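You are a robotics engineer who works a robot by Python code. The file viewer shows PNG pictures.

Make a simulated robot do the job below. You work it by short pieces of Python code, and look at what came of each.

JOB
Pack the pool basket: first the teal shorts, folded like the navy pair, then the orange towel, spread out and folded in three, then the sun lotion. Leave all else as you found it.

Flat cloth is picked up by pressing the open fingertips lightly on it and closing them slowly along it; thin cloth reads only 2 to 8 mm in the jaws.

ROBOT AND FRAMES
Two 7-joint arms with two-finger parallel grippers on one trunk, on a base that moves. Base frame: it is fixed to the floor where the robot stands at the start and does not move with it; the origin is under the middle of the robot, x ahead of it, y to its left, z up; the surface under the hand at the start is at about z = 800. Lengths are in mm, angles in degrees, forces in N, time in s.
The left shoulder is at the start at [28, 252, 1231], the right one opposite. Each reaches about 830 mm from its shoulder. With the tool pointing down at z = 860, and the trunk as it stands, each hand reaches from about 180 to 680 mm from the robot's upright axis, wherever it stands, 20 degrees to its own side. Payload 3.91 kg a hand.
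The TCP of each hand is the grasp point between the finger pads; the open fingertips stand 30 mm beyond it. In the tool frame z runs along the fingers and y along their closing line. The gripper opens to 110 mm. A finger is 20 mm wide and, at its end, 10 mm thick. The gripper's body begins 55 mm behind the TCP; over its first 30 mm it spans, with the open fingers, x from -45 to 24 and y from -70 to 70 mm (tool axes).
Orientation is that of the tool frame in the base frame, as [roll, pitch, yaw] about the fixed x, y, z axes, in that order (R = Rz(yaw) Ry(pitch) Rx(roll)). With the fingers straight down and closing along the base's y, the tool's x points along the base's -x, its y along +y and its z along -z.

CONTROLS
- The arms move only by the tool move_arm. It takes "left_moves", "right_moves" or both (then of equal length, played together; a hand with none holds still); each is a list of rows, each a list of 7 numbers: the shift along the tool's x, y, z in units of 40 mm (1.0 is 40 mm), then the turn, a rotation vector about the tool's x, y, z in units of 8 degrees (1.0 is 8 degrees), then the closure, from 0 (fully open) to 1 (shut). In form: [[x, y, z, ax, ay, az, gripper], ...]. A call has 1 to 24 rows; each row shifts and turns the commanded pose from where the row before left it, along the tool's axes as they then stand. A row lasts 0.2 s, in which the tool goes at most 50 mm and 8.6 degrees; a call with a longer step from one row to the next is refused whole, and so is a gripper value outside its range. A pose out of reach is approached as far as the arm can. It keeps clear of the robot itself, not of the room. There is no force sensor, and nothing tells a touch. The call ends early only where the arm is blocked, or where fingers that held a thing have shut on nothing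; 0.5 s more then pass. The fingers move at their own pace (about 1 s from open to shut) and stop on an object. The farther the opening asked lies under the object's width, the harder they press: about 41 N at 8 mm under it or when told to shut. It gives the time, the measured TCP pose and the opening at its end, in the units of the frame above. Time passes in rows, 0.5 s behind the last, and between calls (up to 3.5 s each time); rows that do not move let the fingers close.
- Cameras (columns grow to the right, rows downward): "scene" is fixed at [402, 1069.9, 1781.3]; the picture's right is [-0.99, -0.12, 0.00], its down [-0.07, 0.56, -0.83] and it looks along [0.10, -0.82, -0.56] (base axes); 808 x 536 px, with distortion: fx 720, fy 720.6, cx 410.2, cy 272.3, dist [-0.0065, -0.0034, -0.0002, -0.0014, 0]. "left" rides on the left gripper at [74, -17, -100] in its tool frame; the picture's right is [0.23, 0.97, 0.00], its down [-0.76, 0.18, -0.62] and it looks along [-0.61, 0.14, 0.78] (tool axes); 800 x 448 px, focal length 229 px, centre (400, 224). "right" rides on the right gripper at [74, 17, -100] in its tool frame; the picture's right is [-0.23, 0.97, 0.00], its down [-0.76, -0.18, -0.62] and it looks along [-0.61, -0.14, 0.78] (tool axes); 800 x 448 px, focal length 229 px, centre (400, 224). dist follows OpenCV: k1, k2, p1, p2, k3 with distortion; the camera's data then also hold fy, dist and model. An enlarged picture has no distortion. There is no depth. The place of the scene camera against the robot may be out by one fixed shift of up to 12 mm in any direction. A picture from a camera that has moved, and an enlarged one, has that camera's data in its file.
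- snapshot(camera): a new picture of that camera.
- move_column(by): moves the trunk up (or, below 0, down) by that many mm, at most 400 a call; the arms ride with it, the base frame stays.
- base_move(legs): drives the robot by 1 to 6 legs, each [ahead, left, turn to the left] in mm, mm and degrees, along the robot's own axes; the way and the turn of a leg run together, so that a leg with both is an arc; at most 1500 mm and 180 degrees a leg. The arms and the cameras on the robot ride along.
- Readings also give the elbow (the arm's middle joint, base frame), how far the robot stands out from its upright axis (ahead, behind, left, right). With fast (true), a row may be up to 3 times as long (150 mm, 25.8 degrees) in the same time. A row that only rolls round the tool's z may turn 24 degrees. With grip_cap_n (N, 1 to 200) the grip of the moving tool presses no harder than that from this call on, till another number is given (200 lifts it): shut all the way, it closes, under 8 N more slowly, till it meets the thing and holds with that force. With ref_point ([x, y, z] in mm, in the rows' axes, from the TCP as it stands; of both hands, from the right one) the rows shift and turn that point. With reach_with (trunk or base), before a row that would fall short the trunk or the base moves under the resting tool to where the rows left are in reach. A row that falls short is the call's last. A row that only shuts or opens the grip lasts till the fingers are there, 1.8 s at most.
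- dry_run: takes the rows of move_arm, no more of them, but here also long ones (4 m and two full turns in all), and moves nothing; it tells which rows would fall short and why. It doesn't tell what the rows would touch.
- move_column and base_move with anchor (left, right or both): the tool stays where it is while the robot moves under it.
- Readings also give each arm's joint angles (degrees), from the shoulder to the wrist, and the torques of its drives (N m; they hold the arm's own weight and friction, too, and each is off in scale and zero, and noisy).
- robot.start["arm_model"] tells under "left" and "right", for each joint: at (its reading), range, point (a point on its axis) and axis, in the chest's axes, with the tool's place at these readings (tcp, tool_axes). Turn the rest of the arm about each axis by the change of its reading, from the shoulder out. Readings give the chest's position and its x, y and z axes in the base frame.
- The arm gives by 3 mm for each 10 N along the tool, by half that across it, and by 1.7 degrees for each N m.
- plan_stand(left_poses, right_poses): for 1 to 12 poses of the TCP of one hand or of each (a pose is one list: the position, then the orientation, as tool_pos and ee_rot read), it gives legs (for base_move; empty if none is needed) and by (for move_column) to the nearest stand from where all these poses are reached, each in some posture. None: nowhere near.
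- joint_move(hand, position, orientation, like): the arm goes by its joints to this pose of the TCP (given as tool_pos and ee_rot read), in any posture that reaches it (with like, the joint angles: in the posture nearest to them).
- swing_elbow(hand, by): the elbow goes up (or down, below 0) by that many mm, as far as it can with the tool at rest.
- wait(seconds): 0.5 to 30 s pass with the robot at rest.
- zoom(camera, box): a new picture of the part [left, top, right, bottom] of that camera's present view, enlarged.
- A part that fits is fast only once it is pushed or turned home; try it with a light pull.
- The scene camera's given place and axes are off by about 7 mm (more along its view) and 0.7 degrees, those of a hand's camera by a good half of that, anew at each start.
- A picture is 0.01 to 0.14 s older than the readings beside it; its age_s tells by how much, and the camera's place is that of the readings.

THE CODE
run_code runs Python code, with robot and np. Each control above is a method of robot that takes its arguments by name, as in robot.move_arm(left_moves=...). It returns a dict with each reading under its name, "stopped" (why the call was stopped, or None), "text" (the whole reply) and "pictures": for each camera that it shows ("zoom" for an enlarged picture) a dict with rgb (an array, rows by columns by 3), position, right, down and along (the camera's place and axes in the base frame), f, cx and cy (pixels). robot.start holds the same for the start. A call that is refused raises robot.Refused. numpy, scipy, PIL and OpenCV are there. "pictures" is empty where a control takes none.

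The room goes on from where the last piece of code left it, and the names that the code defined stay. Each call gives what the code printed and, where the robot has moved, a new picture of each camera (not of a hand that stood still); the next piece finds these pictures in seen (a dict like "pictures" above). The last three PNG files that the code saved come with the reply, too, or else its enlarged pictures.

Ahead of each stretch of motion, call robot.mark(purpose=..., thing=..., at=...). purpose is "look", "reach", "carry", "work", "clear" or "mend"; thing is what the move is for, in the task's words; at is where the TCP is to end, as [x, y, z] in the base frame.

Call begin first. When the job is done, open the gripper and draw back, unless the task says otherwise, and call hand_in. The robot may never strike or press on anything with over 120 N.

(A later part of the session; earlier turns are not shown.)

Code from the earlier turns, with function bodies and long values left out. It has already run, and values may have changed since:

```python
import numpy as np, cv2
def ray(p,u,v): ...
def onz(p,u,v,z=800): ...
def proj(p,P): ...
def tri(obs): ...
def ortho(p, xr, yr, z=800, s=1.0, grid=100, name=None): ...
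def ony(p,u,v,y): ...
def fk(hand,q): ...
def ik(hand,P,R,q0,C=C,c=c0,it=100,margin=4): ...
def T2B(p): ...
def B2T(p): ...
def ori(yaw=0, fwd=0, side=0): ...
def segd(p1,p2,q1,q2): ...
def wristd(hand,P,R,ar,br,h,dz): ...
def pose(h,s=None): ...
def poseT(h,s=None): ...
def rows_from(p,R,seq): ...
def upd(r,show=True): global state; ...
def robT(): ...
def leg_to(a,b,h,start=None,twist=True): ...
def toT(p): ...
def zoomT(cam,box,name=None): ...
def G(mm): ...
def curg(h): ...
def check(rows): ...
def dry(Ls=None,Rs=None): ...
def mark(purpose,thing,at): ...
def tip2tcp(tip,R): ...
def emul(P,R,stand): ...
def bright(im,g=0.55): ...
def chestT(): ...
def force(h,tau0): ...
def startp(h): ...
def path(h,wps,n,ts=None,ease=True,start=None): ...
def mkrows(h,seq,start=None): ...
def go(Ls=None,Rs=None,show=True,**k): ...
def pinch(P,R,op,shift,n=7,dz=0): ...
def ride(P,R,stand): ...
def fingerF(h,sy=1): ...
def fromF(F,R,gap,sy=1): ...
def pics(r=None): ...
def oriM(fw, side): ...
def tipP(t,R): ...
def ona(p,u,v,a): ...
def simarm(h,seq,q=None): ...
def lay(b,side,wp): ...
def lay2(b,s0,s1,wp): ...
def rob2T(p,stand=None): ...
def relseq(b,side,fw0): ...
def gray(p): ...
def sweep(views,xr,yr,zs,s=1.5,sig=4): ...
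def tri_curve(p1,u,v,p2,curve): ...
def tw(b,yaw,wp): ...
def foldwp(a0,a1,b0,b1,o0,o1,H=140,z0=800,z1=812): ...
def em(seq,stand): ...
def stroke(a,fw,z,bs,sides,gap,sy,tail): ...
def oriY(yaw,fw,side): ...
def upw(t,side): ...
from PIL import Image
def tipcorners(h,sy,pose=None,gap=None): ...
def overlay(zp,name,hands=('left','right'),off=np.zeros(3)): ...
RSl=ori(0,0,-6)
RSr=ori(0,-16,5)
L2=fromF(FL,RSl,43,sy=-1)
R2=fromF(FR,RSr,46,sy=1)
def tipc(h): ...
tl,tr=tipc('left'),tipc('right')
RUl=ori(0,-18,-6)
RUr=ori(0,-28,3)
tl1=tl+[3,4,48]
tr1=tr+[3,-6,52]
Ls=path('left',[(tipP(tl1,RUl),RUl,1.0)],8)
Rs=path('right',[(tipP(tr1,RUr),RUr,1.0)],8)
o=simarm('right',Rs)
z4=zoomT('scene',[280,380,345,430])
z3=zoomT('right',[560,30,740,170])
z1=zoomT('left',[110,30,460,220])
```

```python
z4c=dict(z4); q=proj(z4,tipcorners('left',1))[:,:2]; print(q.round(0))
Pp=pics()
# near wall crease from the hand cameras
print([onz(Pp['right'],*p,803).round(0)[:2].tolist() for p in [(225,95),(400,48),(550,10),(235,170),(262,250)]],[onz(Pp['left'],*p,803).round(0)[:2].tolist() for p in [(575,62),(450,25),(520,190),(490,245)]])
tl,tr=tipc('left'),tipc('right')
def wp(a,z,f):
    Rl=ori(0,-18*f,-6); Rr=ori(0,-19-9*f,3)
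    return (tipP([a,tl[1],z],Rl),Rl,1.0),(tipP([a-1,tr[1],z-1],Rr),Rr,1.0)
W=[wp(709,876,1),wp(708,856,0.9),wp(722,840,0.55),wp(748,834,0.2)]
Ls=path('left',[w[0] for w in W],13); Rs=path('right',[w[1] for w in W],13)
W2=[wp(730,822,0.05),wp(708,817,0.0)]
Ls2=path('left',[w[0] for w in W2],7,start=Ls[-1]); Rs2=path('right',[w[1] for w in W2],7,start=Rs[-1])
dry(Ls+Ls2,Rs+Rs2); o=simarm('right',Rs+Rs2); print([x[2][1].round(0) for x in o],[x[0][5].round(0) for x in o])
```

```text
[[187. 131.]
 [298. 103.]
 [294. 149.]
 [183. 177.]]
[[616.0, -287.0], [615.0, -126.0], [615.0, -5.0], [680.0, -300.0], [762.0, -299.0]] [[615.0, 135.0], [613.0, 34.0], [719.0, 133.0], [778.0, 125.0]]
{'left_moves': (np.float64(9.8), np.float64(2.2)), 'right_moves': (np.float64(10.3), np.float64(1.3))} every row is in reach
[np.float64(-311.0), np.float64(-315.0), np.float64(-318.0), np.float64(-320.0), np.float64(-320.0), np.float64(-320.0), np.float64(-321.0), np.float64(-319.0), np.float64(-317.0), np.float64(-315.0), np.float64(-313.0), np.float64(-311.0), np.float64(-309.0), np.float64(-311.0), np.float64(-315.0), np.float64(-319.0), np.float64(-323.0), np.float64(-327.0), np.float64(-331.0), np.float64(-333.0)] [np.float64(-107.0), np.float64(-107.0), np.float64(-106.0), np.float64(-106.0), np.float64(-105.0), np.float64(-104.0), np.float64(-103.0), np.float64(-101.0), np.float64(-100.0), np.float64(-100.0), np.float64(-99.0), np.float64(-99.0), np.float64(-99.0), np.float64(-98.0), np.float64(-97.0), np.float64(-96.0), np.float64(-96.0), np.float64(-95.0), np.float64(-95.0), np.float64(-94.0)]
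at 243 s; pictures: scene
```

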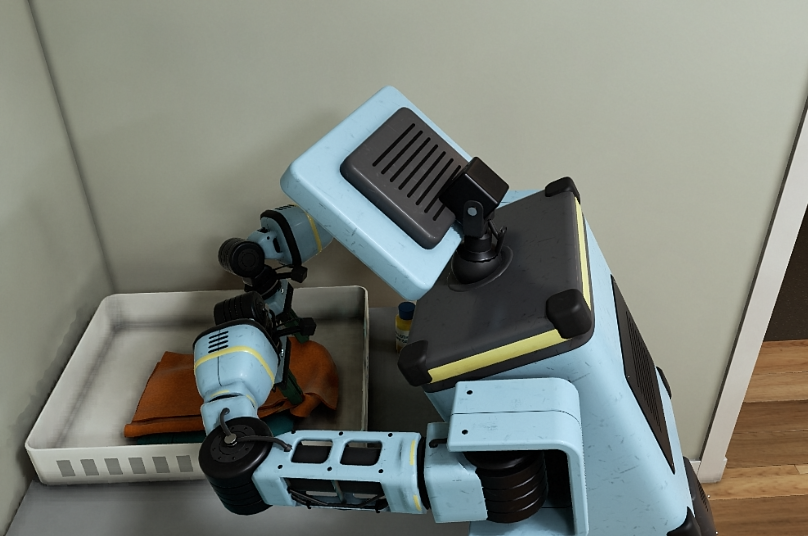

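```python
mark('mend','orange towel',Rs[-1][0])
r=go(Ls,Rs)
z4=zoomT('scene',[255,330,365,450]); Image.fromarray(bright(z4['rgb'])).save('/tmp/z4.png')
```

```text
t 246.7 stopped None
left T [750.1  26.5 862.7] z-axis [-0.06 -0.1  -0.99] y-axis [-0.    0.99 -0.1 ] gap 6.2 q [108.8, 4.3, -90.3, 86.9, -96.2, 82.5, -85.9] tau [20.29, -1.44, 12.45, -0.64, 0.0, 0.02, -0.11]
right T [ 757.5 -147.1  860.9] z-axis [-0.36  0.05 -0.93] y-axis [-0.    1.    0.05] gap 3.1 q [112.5, 39.5, -95.2, 86.4, 100.4, -96.5, 34.9] tau [19.2, 1.08, 8.46, 0.87, 0.27, -0.08, -0.13]
robot T [318.6 193.9] -11.8 trunk [-383.0, 132.0]
left err [ 0.2 -0.  -1.1] 0.3
right err [-0.1 -0.7 -0.1] 0.3
at 247 s; pictures: scene, right, left, z4.png
```

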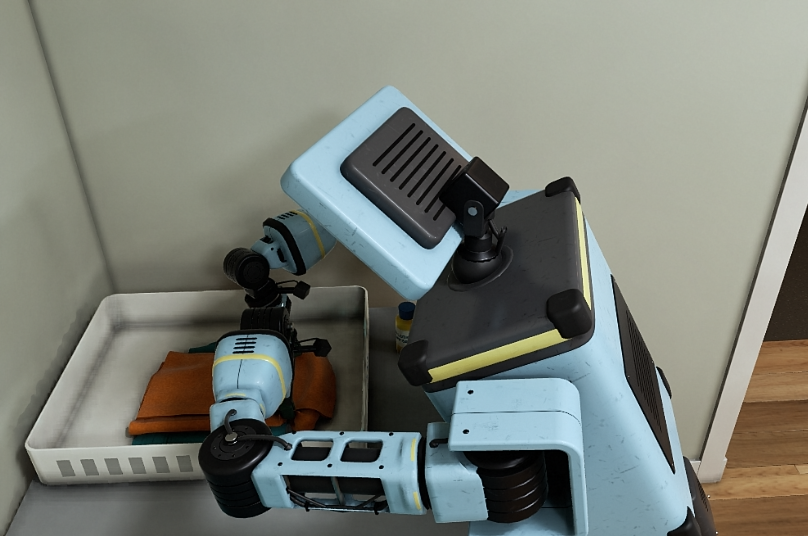

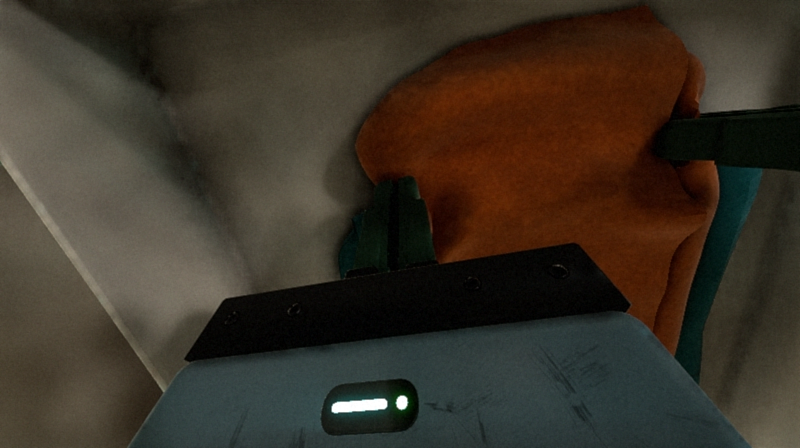

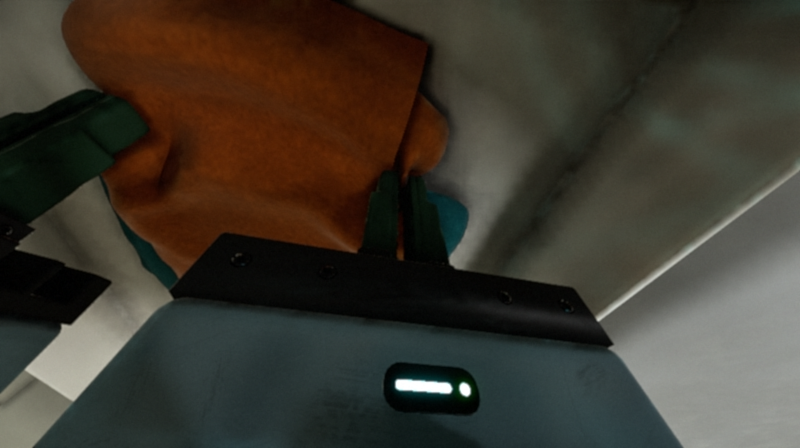

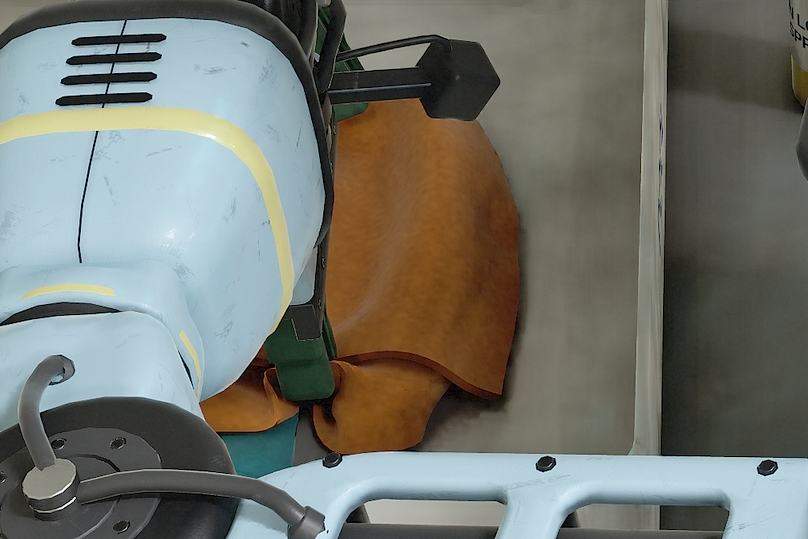

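```python
z4=zoomT('scene',[280,390,345,440]); Image.fromarray(bright(z4['rgb'],0.45)).save('/tmp/z4.png')
z3=zoomT('right',[320,0,560,200]); Image.fromarray(bright(z3['rgb'],0.45)).save('/tmp/z3.png')
z1=zoomT('left',[330,20,510,200]); Image.fromarray(bright(z1['rgb'],0.45)).save('/tmp/z1.png')
Pp=pics()
o1=ortho(Pp['right'],(630,850),(-220,100),z=815,s=0.5,grid=50); o2=ortho(Pp['left'],(630,850),(-220,100),z=815,s=0.5,grid=50)
Image.fromarray(np.hstack([bright(o1),bright(o2)])).save('/tmp/z3.png')
```

```text
at 247 s; pictures: z4.png, z1.png, z3.png
```

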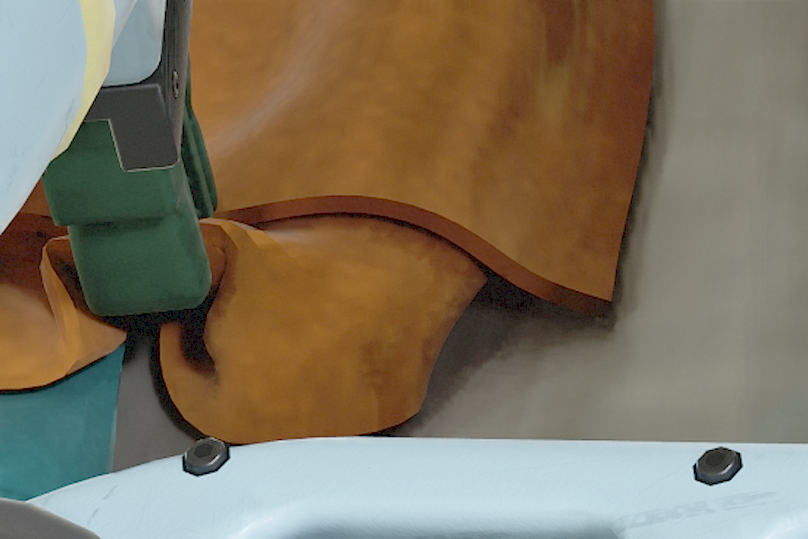

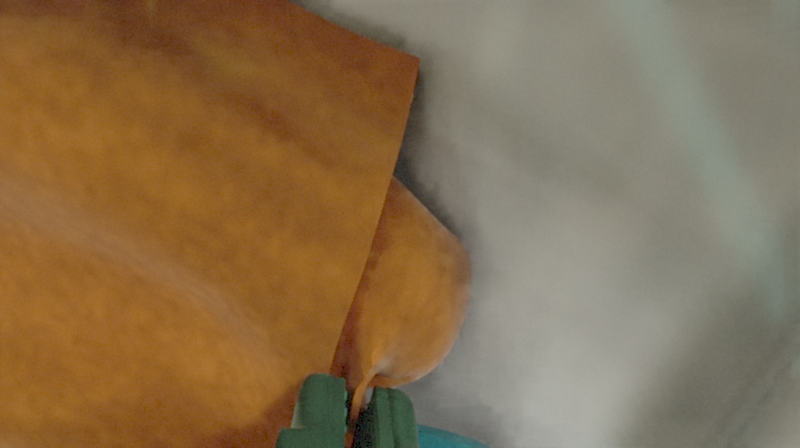

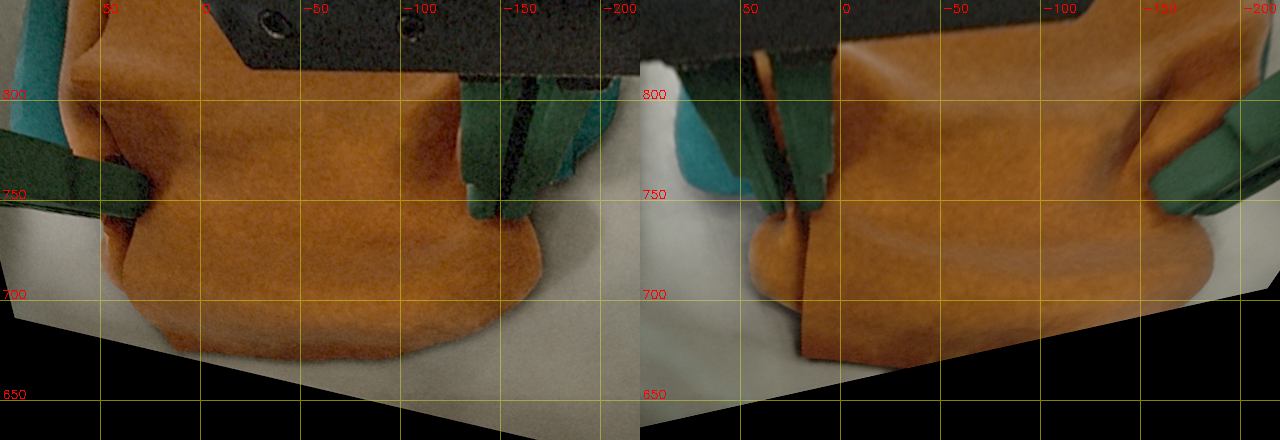

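```python
W=[wp(762,839,0.15),wp(784,841,0.1)]
Ls=path('left',[w[0] for w in W],6); Rs=path('right',[w[1] for w in W],6)
mark('mend','orange towel',Rs[-1][0])
r=go(Ls,Rs)
z4=zoomT('scene',[240,330,350,450]); Image.fromarray(bright(z4['rgb'])).save('/tmp/z4.png')
Pp=pics(r)
o1=ortho(Pp['right'],(650,870),(-220,100),z=815,s=0.5,grid=50); o2=ortho(Pp['left'],(650,870),(-220,100),z=815,s=0.5,grid=50)
Image.fromarray(np.hstack([bright(o1),bright(o2)])).save('/tmp/z3.png')
```

```text
t 248.4 stopped None
left T [784.5  26.6 869.8] z-axis [-0.03 -0.1  -0.99] y-axis [ 0.    0.99 -0.1 ] gap 6.2 q [110.1, 4.2, -89.7, 81.8, -96.3, 82.6, -91.0] tau [21.9, -1.13, 12.03, -0.91, -0.03, -0.1, -0.09]
right T [ 793.2 -147.   867.9] z-axis [-0.34  0.05 -0.94] y-axis [0.   1.   0.05] gap 3.1 q [113.9, 34.4, -95.6, 76.9, 100.9, -97.2, 30.5] tau [20.28, 0.41, 7.82, -0.18, 0.14, 0.0, 0.02]
robot T [318.6 193.9] -11.8 trunk [-383.0, 132.0]
left err [-0.5  0.  -1. ] 0.1
right err [ 0.  -0.6 -0.3] 0.3
Traceback (most recent call last):
  File "code142", line 7, in <module>
    o1=ortho(Pp['right'],(650,870),(-220,100),z=815,s=0.5,grid=50); o2=ortho(Pp['left'],(650,870),(-220,100),z=815,s=0.5,grid=50)
             ~~^^^^^^^^^
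KeyError: 'right'
at 248 s; pictures: scene, right, left, z4.png
```

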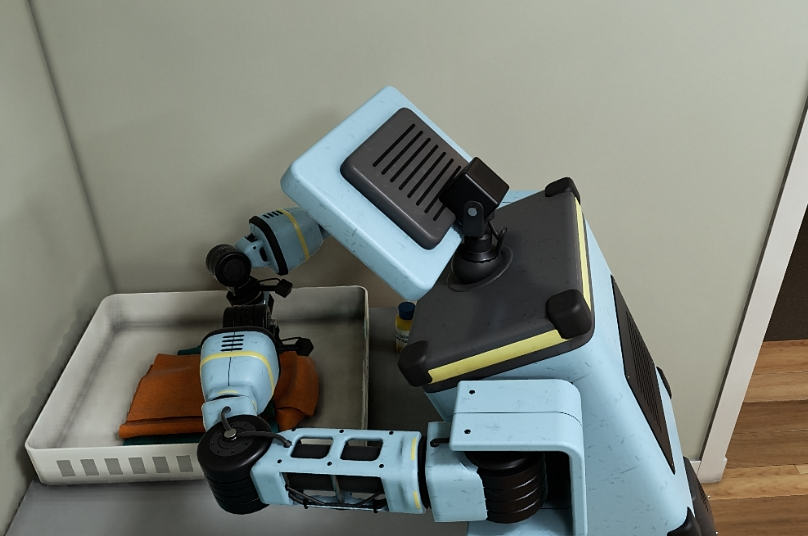

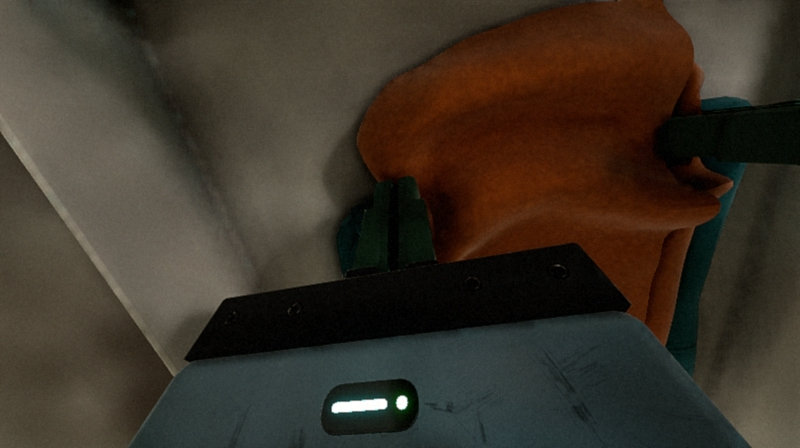

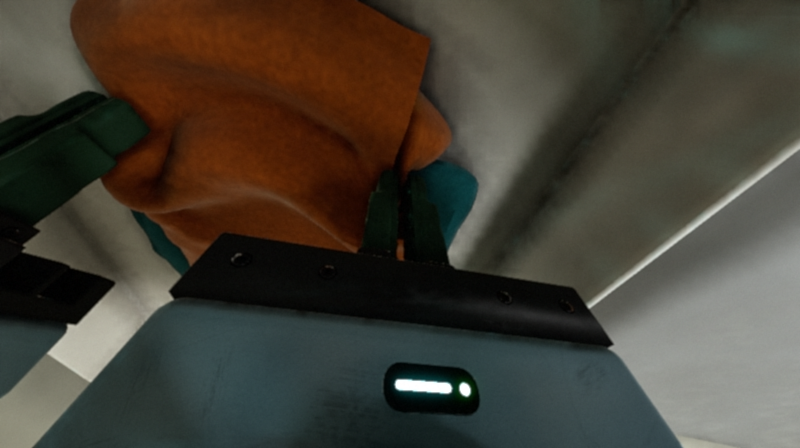

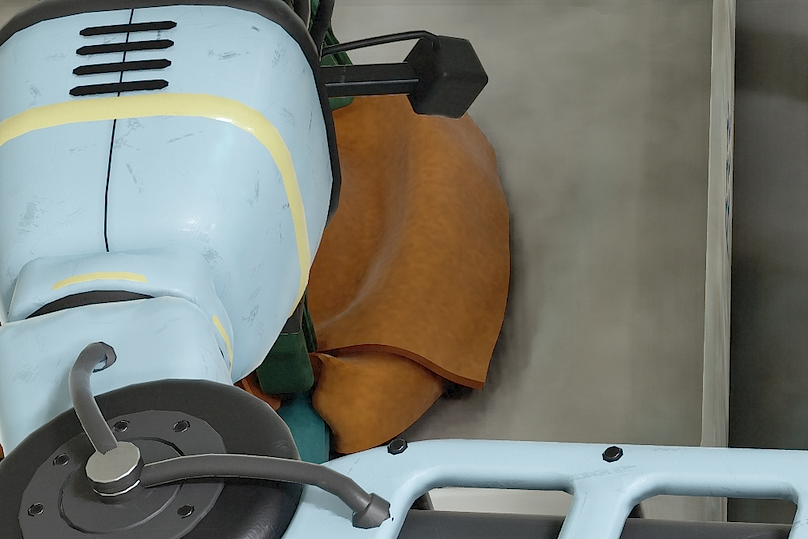

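```python
z4=zoomT('scene',[265,390,330,440]); Image.fromarray(bright(z4['rgb'],0.45)).save('/tmp/z4.png')
Pp=pics()
o1=ortho(Pp['right'],(660,900),(-220,100),z=825,s=0.5,grid=50); o2=ortho(Pp['left'],(660,900),(-220,100),z=825,s=0.5,grid=50)
Image.fromarray(np.hstack([bright(o1),bright(o2)])).save('/tmp/z3.png')
z1=zoomT('right',[330,0,560,200]); Image.fromarray(bright(z1['rgb'],0.45)).save('/tmp/z1.png')
```

```text
at 248 s; pictures: z4.png, z3.png, z1.png
```

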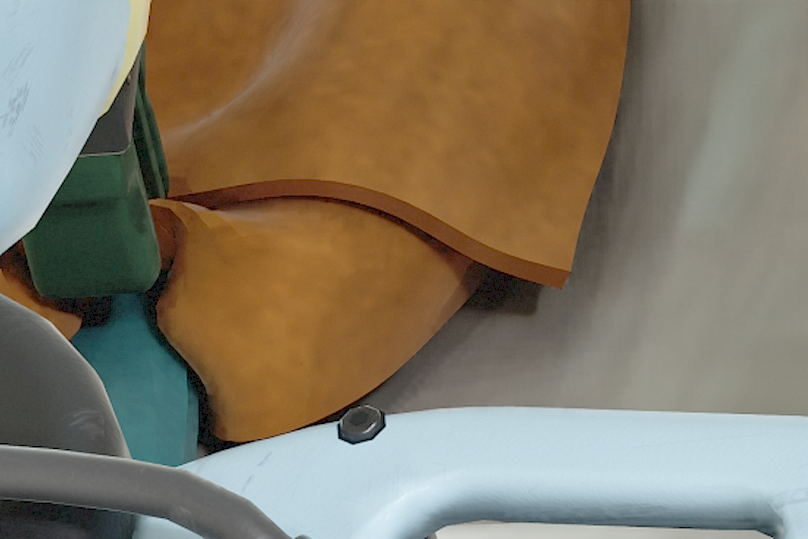

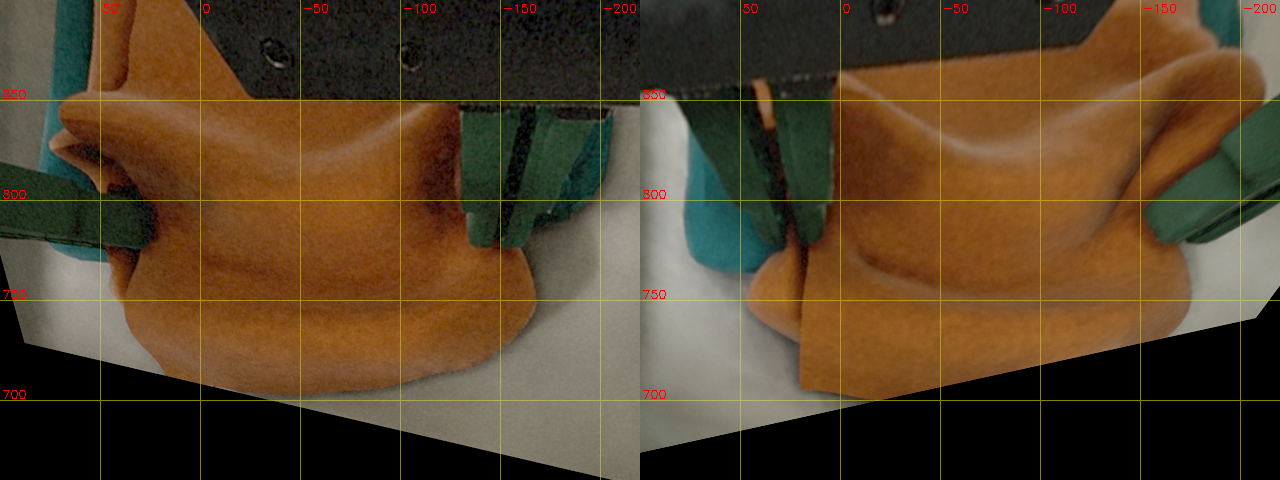

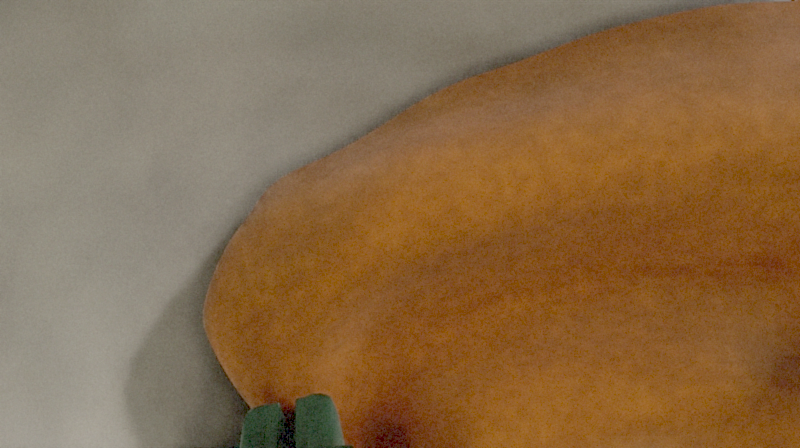

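```python
W=[wp(792,852,0.3),wp(824,854,0.5)]
Ls=path('left',[w[0] for w in W],7); Rs=path('right',[w[1] for w in W],7)
dry(Ls,Rs)
mark('mend','orange towel',Rs[-1][0])
r=go(Ls,Rs)
z4=zoomT('scene',[215,330,335,450]); Image.fromarray(bright(z4['rgb'])).save('/tmp/z4.png')
```

```text
{'left_moves': (np.float64(8.3), np.float64(1.7)), 'right_moves': (np.float64(8.0), np.float64(0.9))} every row is in reach
t 250.3 stopped None
left T [828.7  26.6 882.1] z-axis [-0.15 -0.1  -0.98] y-axis [-0.    0.99 -0.11] gap 6.2 q [110.2, 1.4, -86.1, 65.7, -88.8, 86.4, -104.9] tau [23.61, -1.62, 11.25, -0.68, 0.04, 0.01, -0.08]
right T [ 834.9 -147.3  880.4] z-axis [-0.4   0.05 -0.92] y-axis [0.   1.   0.05] gap 3.1 q [114.4, 24.9, -94.9, 58.4, 101.7, -103.2, 22.2] tau [21.89, -0.26, 6.95, 0.52, 0.1, 0.0, -0.03]
robot T [318.6 193.9] -11.8 trunk [-383.0, 132.0]
left err [-0.   0.1 -1.4] 0.2
right err [-0.  -0.9 -0.1] 0.3
at 251 s; pictures: scene, right, left, z4.png
```

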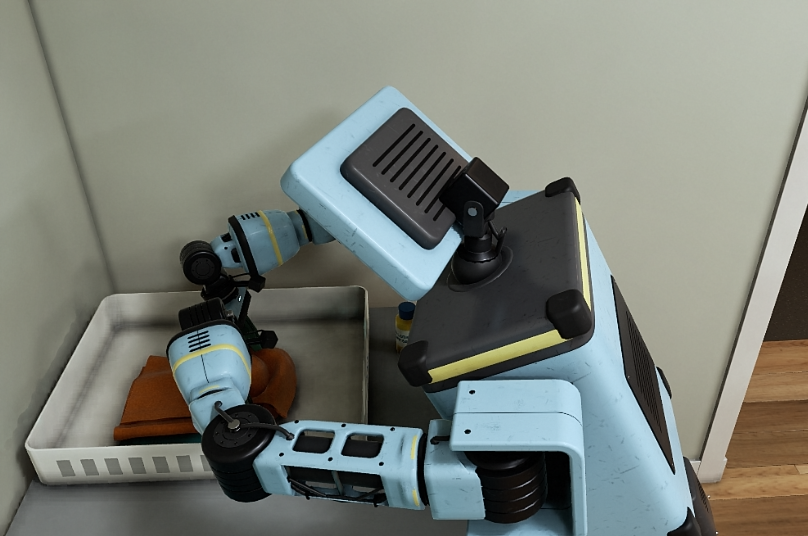

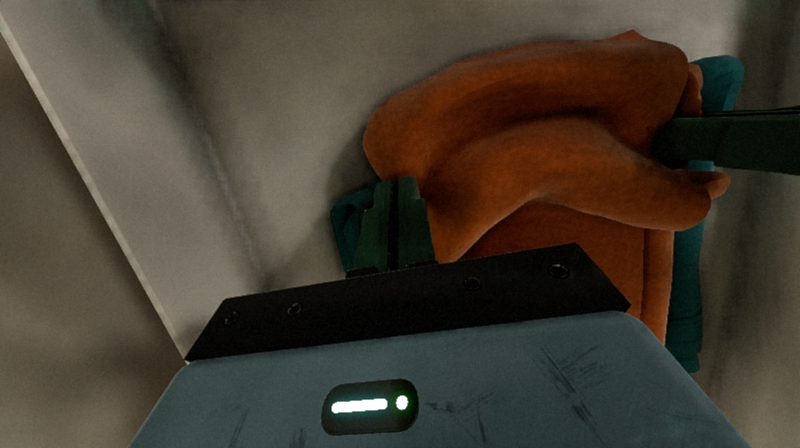

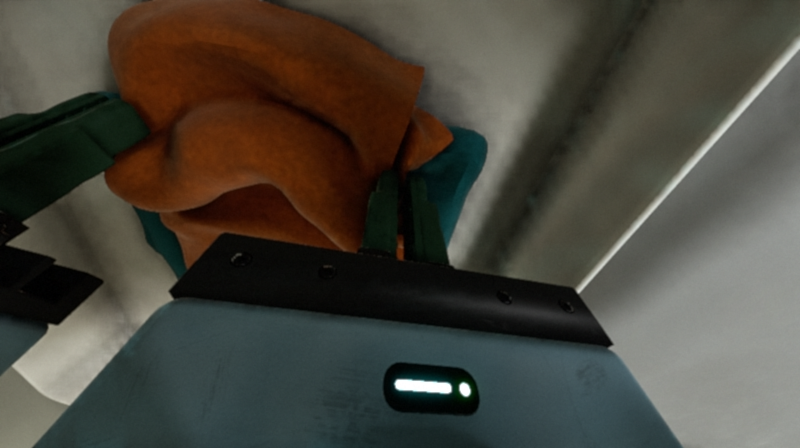

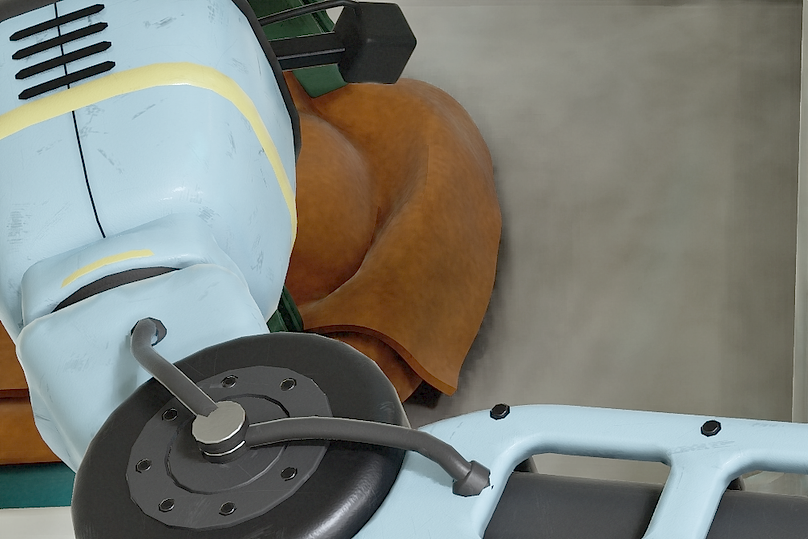

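```python
Pp=pics()
o1=ortho(Pp['right'],(700,960),(-230,100),z=845,s=0.5,grid=50); o2=ortho(Pp['left'],(700,960),(-230,100),z=845,s=0.5,grid=50)
Image.fromarray(np.hstack([bright(o1),bright(o2)])).save('/tmp/z3.png')
z1=zoomT('right',[320,10,760,230]); Image.fromarray(bright(z1['rgb'],0.45)).save('/tmp/z1.png')
z2=zoomT('left',[90,0,500,230]); Image.fromarray(bright(z2['rgb'],0.45)).save('/tmp/z2.png')
```

```text
at 251 s; pictures: z3.png, z1.png, z2.png
```

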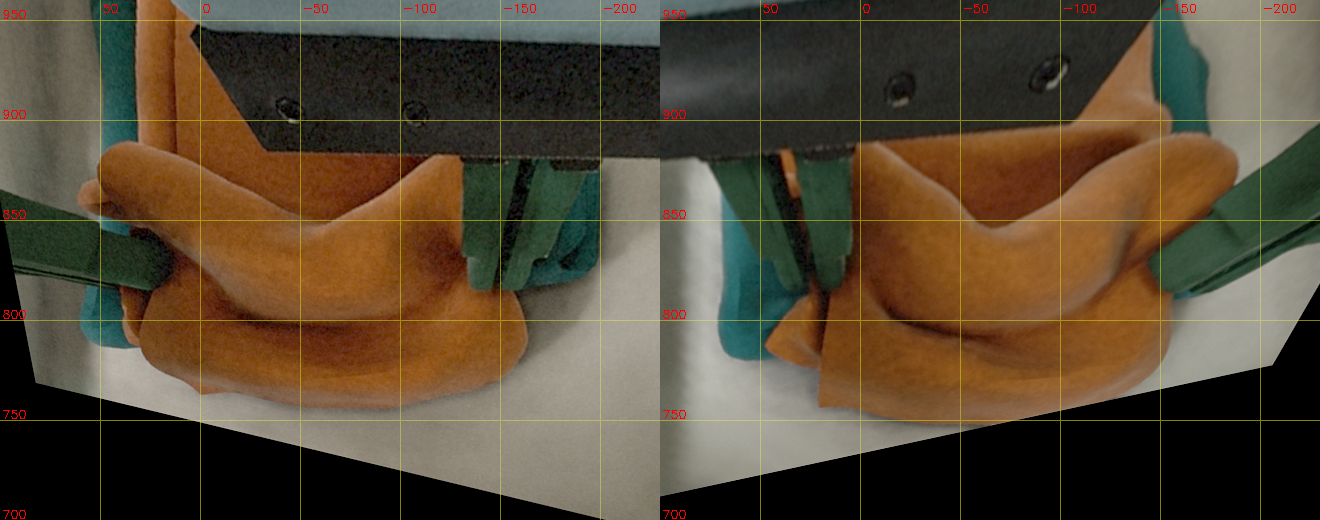

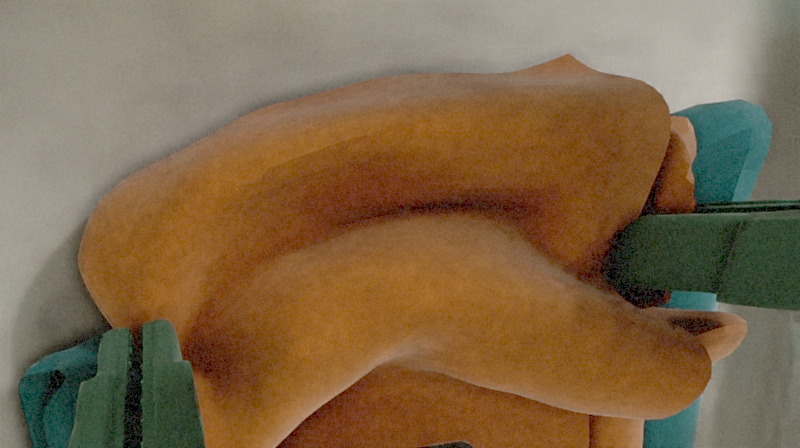

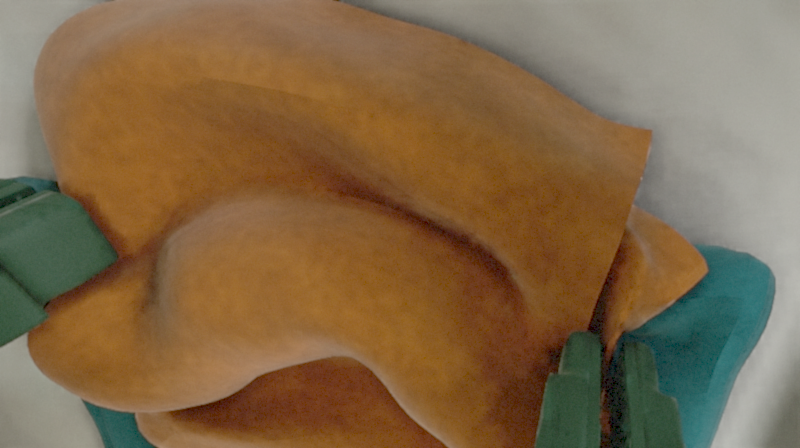

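```python
W=[wp(800,880,0.7),wp(760,900,0.95),wp(728,904,1.0)]
Ls=path('left',[w[0] for w in W],10); Rs=path('right',[w[1] for w in W],10)
dry(Ls,Rs); o=simarm('right',Rs); print([x[2][1].round(0) for x in o],[x[0][5].round(0) for x in o])
mark('mend','orange towel',Rs[-1][0])
r=go(Ls,Rs)
z4=zoomT('scene',[245,320,365,440]); Image.fromarray(bright(z4['rgb'])).save('/tmp/z4.png')
```

```text
{'left_moves': (np.float64(13.8), np.float64(1.4)), 'right_moves': (np.float64(14.0), np.float64(0.7))} every row is in reach
[np.float64(-245.0), np.float64(-251.0), np.float64(-258.0), np.float64(-266.0), np.float64(-275.0), np.float64(-283.0), np.float64(-291.0), np.float64(-299.0), np.float64(-305.0), np.float64(-309.0)] [np.float64(-104.0), np.float64(-105.0), np.float64(-106.0), np.float64(-107.0), np.float64(-107.0), np.float64(-108.0), np.float64(-108.0), np.float64(-108.0), np.float64(-108.0), np.float64(-108.0)]
t 253.7 stopped None
left T [737.5  26.7 931.6] z-axis [-0.31 -0.1  -0.95] y-axis [-0.    0.99 -0.1 ] gap 6.2 q [111.7, 3.7, -82.7, 81.2, -79.4, 90.5, -91.5] tau [20.95, -1.7, 12.74, -0.62, 0.38, -0.07, -0.08]
right T [ 741.5 -147.5  928.2] z-axis [-0.47  0.04 -0.88] y-axis [-0.    1.    0.05] gap 3.1 q [121.7, 39.2, -99.2, 86.6, 111.7, -104.7, 35.7] tau [18.42, -1.6, 8.69, -0.97, 0.34, -0.57, 0.04]
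robot T [318.6 193.9] -11.8 trunk [-383.0, 132.0]
left err [ 0.2  0.3 -0.8] 0.2
right err [ 0.4 -1.1 -1.3] 0.3
at 254 s; pictures: scene, right, left, z4.png
```

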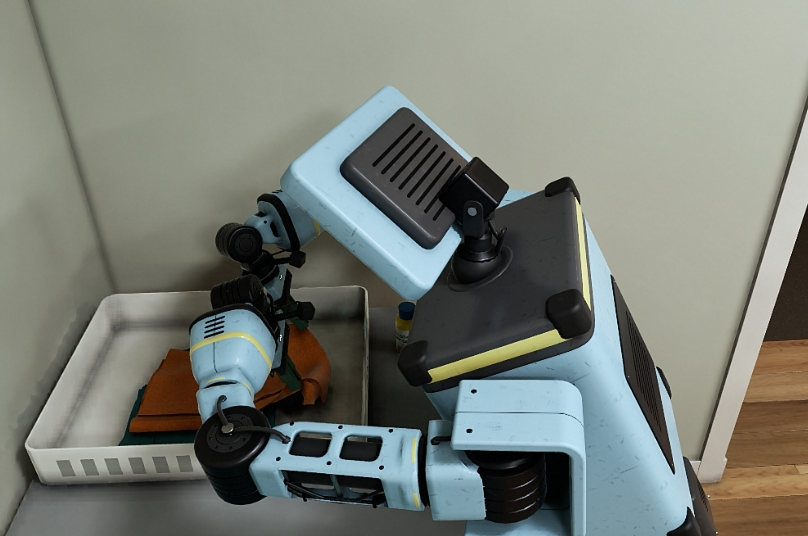

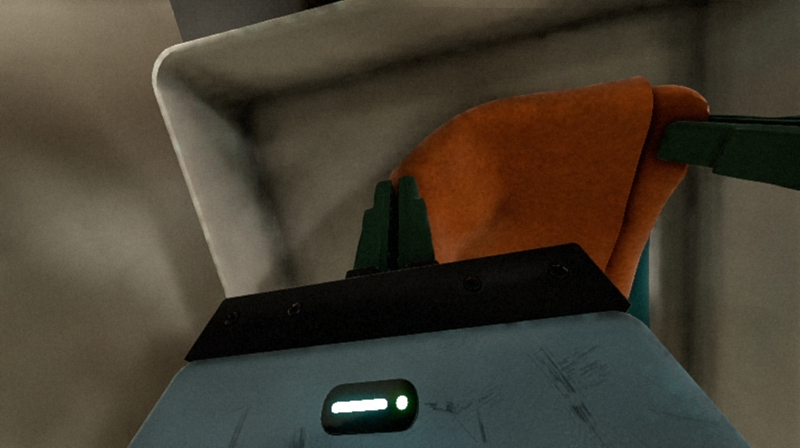

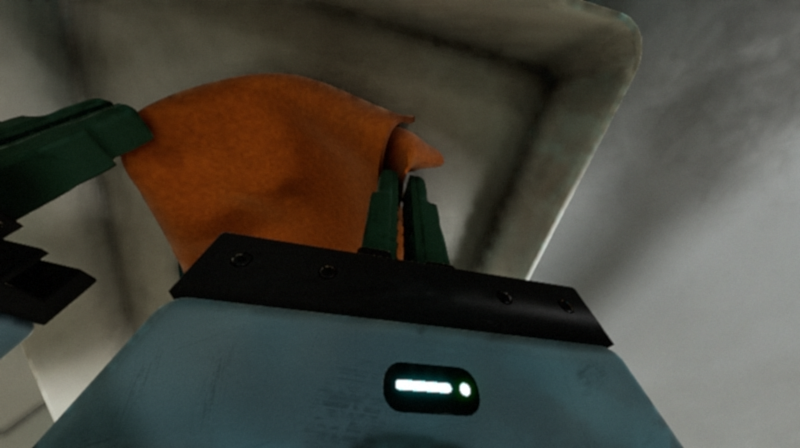

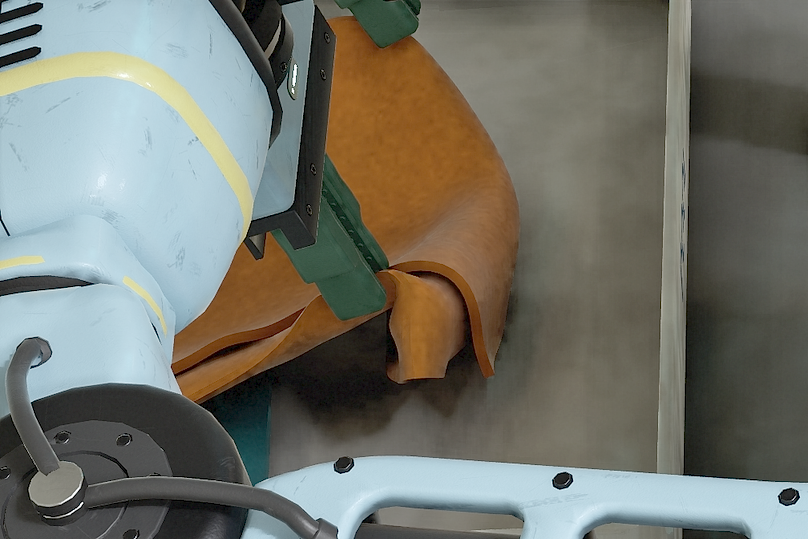

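```python
def wp(a,z,f,wd=9):
    Rl=ori(0,-18*f,-6); Rr=ori(0,-19-9*f,3)
    return (tipP([a,tl[1]+0.2*wd,z],Rl),Rl,1.0),(tipP([a-3,tr[1]-0.8*wd,z-1],Rr),Rr,1.0)
W=[wp(712,894,1,7),wp(714,876,1),wp(730,864,1),wp(748,850,0.9)]
Ls=path('left',[w[0] for w in W],11); Rs=path('right',[w[1] for w in W],11)
dry(Ls,Rs); o=simarm('right',Rs); print([x[2][1].round(0) for x in o],[x[0][5].round(0) for x in o])
mark('mend','orange towel',Rs[-1][0])
r=go(Ls,Rs)
z4=zoomT('scene',[245,325,365,445]); Image.fromarray(bright(z4['rgb'])).save('/tmp/z4.png')
```

```text
{'left_moves': (np.float64(9.8), np.float64(0.6)), 'right_moves': (np.float64(10.1), np.float64(0.3))} every row is in reach
[np.float64(-313.0), np.float64(-317.0), np.float64(-320.0), np.float64(-320.0), np.float64(-319.0), np.float64(-317.0), np.float64(-311.0), np.float64(-307.0), np.float64(-303.0), np.float64(-300.0), np.float64(-298.0)] [np.float64(-104.0), np.float64(-104.0), np.float64(-103.0), np.float64(-103.0), np.float64(-102.0), np.float64(-101.0), np.float64(-101.0), np.float64(-101.0), np.float64(-100.0), np.float64(-100.0), np.float64(-100.0)]
t 256.7 stopped None
left T [756.8  28.5 877.2] z-axis [-0.28 -0.1  -0.95] y-axis [ 0.    0.99 -0.1 ] gap 6.2 q [107.7, 3.7, -86.0, 77.4, -84.2, 86.7, -96.5] tau [21.85, -1.68, 12.42, -0.26, 0.27, 0.02, -0.07]
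right T [ 759.4 -154.6  874.8] z-axis [-0.45  0.05 -0.89] y-axis [0.   1.   0.05] gap 3.1 q [116.1, 36.8, -99.6, 80.4, 106.6, -100.5, 31.2] tau [19.88, 0.27, 8.13, 0.51, 0.16, -0.36, -0.11]
robot T [318.6 193.9] -11.8 trunk [-383.0, 132.0]
left err [ 0.4  0.2 -1.5] 0.3
right err [ 0.8 -1.  -0.9] 0.1
at 257 s; pictures: scene, right, left, z4.png
```

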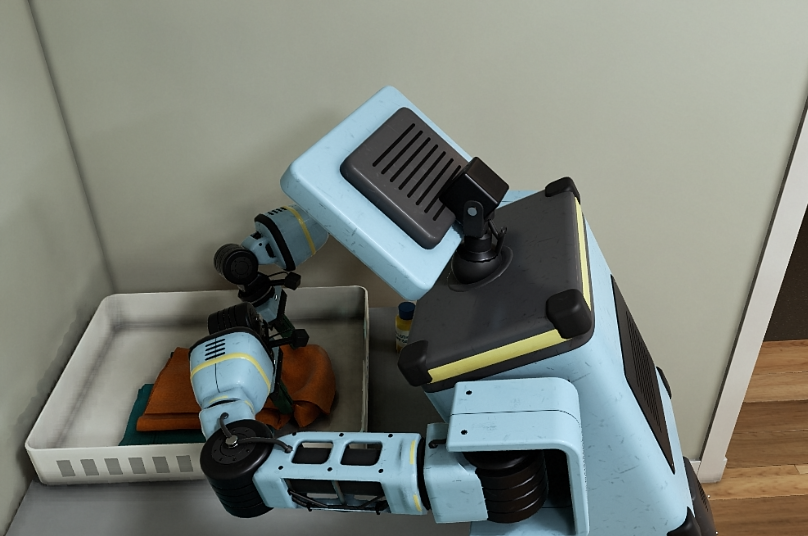

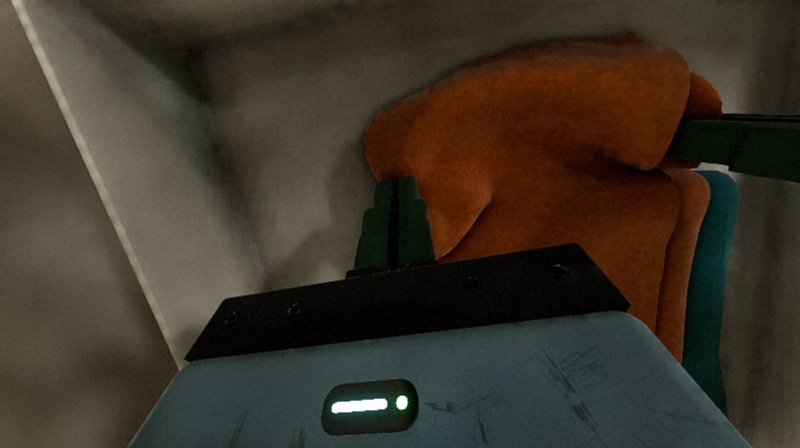

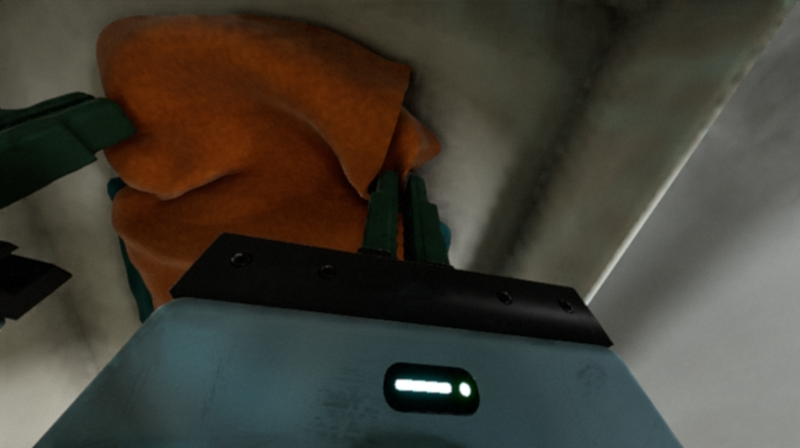

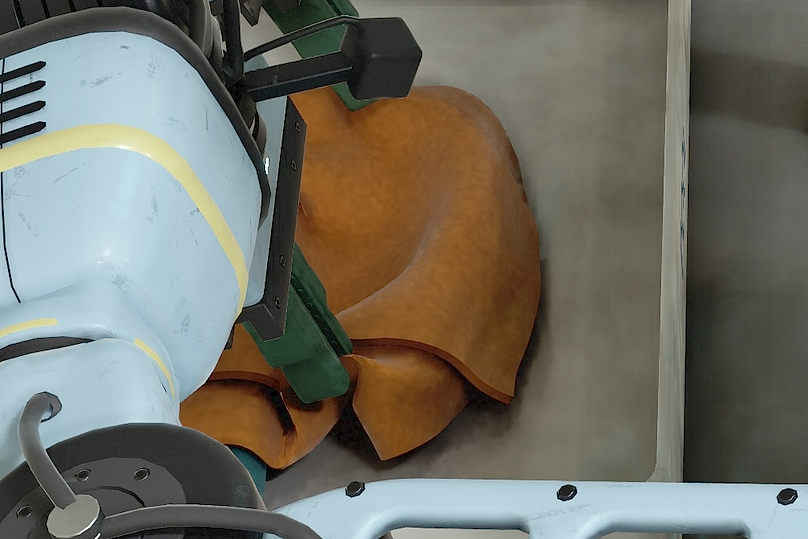

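```python
W=[wp(744,835,1.0),wp(736,823,1.0)]
Ls=path('left',[w[0] for w in W],6); Rs=path('right',[w[1] for w in W],6)
dry(Ls,Rs); o=simarm('right',Rs); print([x[2][1].round(0) for x in o],[x[0][5].round(0) for x in o])
mark('mend','orange towel',Rs[-1][0])
r=go(Ls,Rs)
z4=zoomT('scene',[245,330,365,450]); Image.fromarray(bright(z4['rgb'])).save('/tmp/z4.png')
```

```text
{'left_moves': (np.float64(6.0), np.float64(0.7)), 'right_moves': (np.float64(6.0), np.float64(0.4))} every row is in reach
[np.float64(-297.0), np.float64(-297.0), np.float64(-297.0), np.float64(-298.0), np.float64(-299.0), np.float64(-300.0)] [np.float64(-100.0), np.float64(-100.0), np.float64(-100.0), np.float64(-99.0), np.float64(-99.0), np.float64(-98.0)]
t 258.4 stopped None
left T [745.3  29.  851. ] z-axis [-0.31 -0.1  -0.95] y-axis [ 0.    0.99 -0.1 ] gap 5.9 q [104.9, 3.7, -87.2, 77.8, -85.1, 84.8, -96.4] tau [20.97, -2.33, 11.75, -0.46, 0.33, 0.2, -0.14]
right T [ 747.9 -154.9  848.7] z-axis [-0.47  0.05 -0.88] y-axis [0.   1.   0.05] gap 3.1 q [113.3, 37.6, -100.1, 81.5, 105.4, -98.7, 31.5] tau [18.27, 0.09, 7.05, -0.31, 0.22, -0.39, -0.06]
robot T [318.6 193.9] -11.8 trunk [-383.0, 132.0]
left err [ 0.1  0.7 -0.4] 0.1
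right err [ 0.9 -1.4  0.2] 0.3
at 258 s; pictures: scene, right, left, z4.png
```

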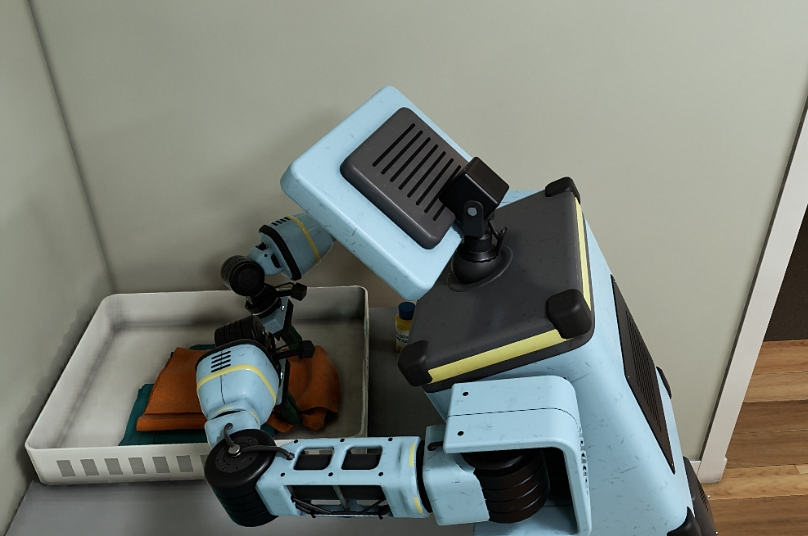

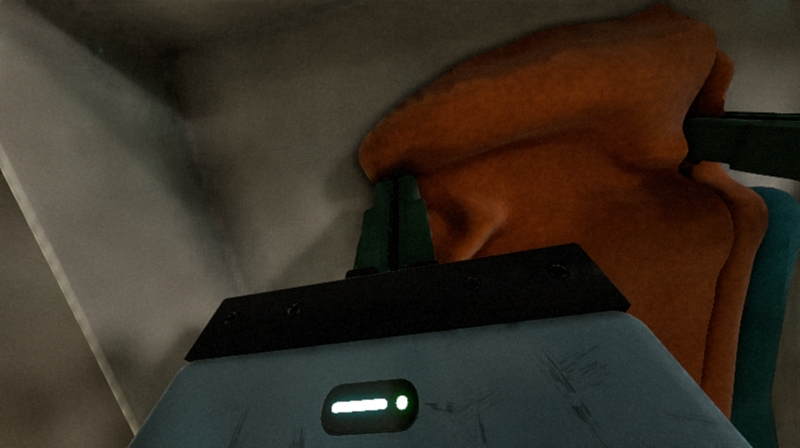

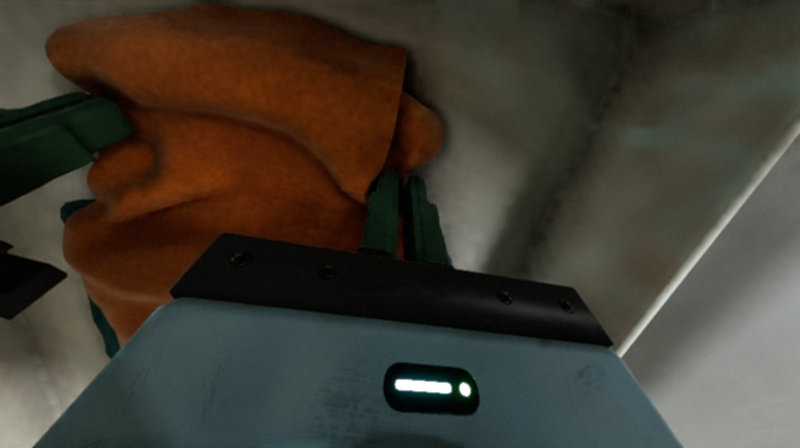

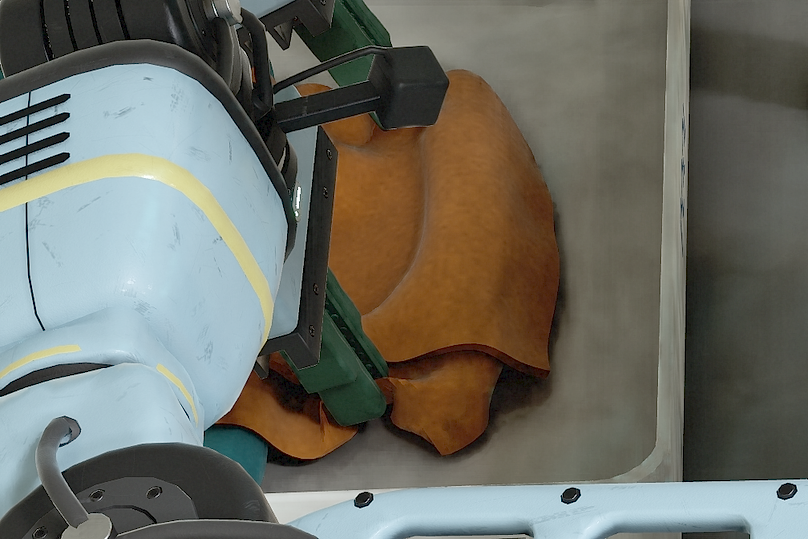

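```python
W=[wp(724,820,1.0),wp(711,819,1.0)]
Ls=path('left',[w[0] for w in W],5); Rs=path('right',[w[1] for w in W],5)
def opener(last,sy,g0,g1,n):
    P,R,_=last
    return [(P+sy*R[:,1]*(g1-g0)/2*k/n+[0,0,2*k/n],R,G(g0+(g1-g0)*k/n)) for k in range(1,n+1)]
dry(Ls,Rs); o=simarm('right',Rs+opener(Rs[-1],-1,3,44,4)); print([x[2][1].round(0) for x in o],[x[0][5].round(0) for x in o])
Ls+=opener(Ls[-1],1,6,44,4); Rs+=opener(Rs[-1],-1,3,44,4)
mark('mend','orange towel',Rs[-1][0])
r=go(Ls,Rs)
z4=zoomT('scene',[250,330,370,450]); Image.fromarray(bright(z4['rgb'])).save('/tmp/z4.png')
```

```text
{'left_moves': (np.float64(6.3), np.float64(0.0)), 'right_moves': (np.float64(6.3), np.float64(0.0))} every row is in reach
[np.float64(-303.0), np.float64(-306.0), np.float64(-310.0), np.float64(-313.0), np.float64(-315.0), np.float64(-317.0), np.float64(-319.0), np.float64(-321.0), np.float64(-322.0)] [np.float64(-98.0), np.float64(-98.0), np.float64(-98.0), np.float64(-97.0), np.float64(-97.0), np.float64(-97.0), np.float64(-97.0), np.float64(-98.0), np.float64(-98.0)]
t 260.8 stopped None
left T [720.3  47.1 847. ] z-axis [-0.31 -0.1  -0.95] y-axis [ 0.    0.99 -0.11] gap 44.2 q [104.0, 7.5, -87.8, 86.9, -86.3, 83.5, -91.2] tau [20.77, -1.86, 12.34, 0.06, 0.34, 0.1, -0.13]
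right T [ 722.8 -175.   845.4] z-axis [-0.47  0.05 -0.88] y-axis [-0.    1.    0.05] gap 44.2 q [113.9, 42.9, -101.5, 87.1, 104.9, -97.7, 31.4] tau [18.6, 0.72, 6.73, 0.61, 0.05, -0.33, 0.02]
robot T [318.6 193.9] -11.8 trunk [-383.0, 132.0]
left err [-0.  -0.  -0.4] 0.1
right err [ 0.7 -1.   0. ] 0.2
at 261 s; pictures: scene, right, left, z4.png
```

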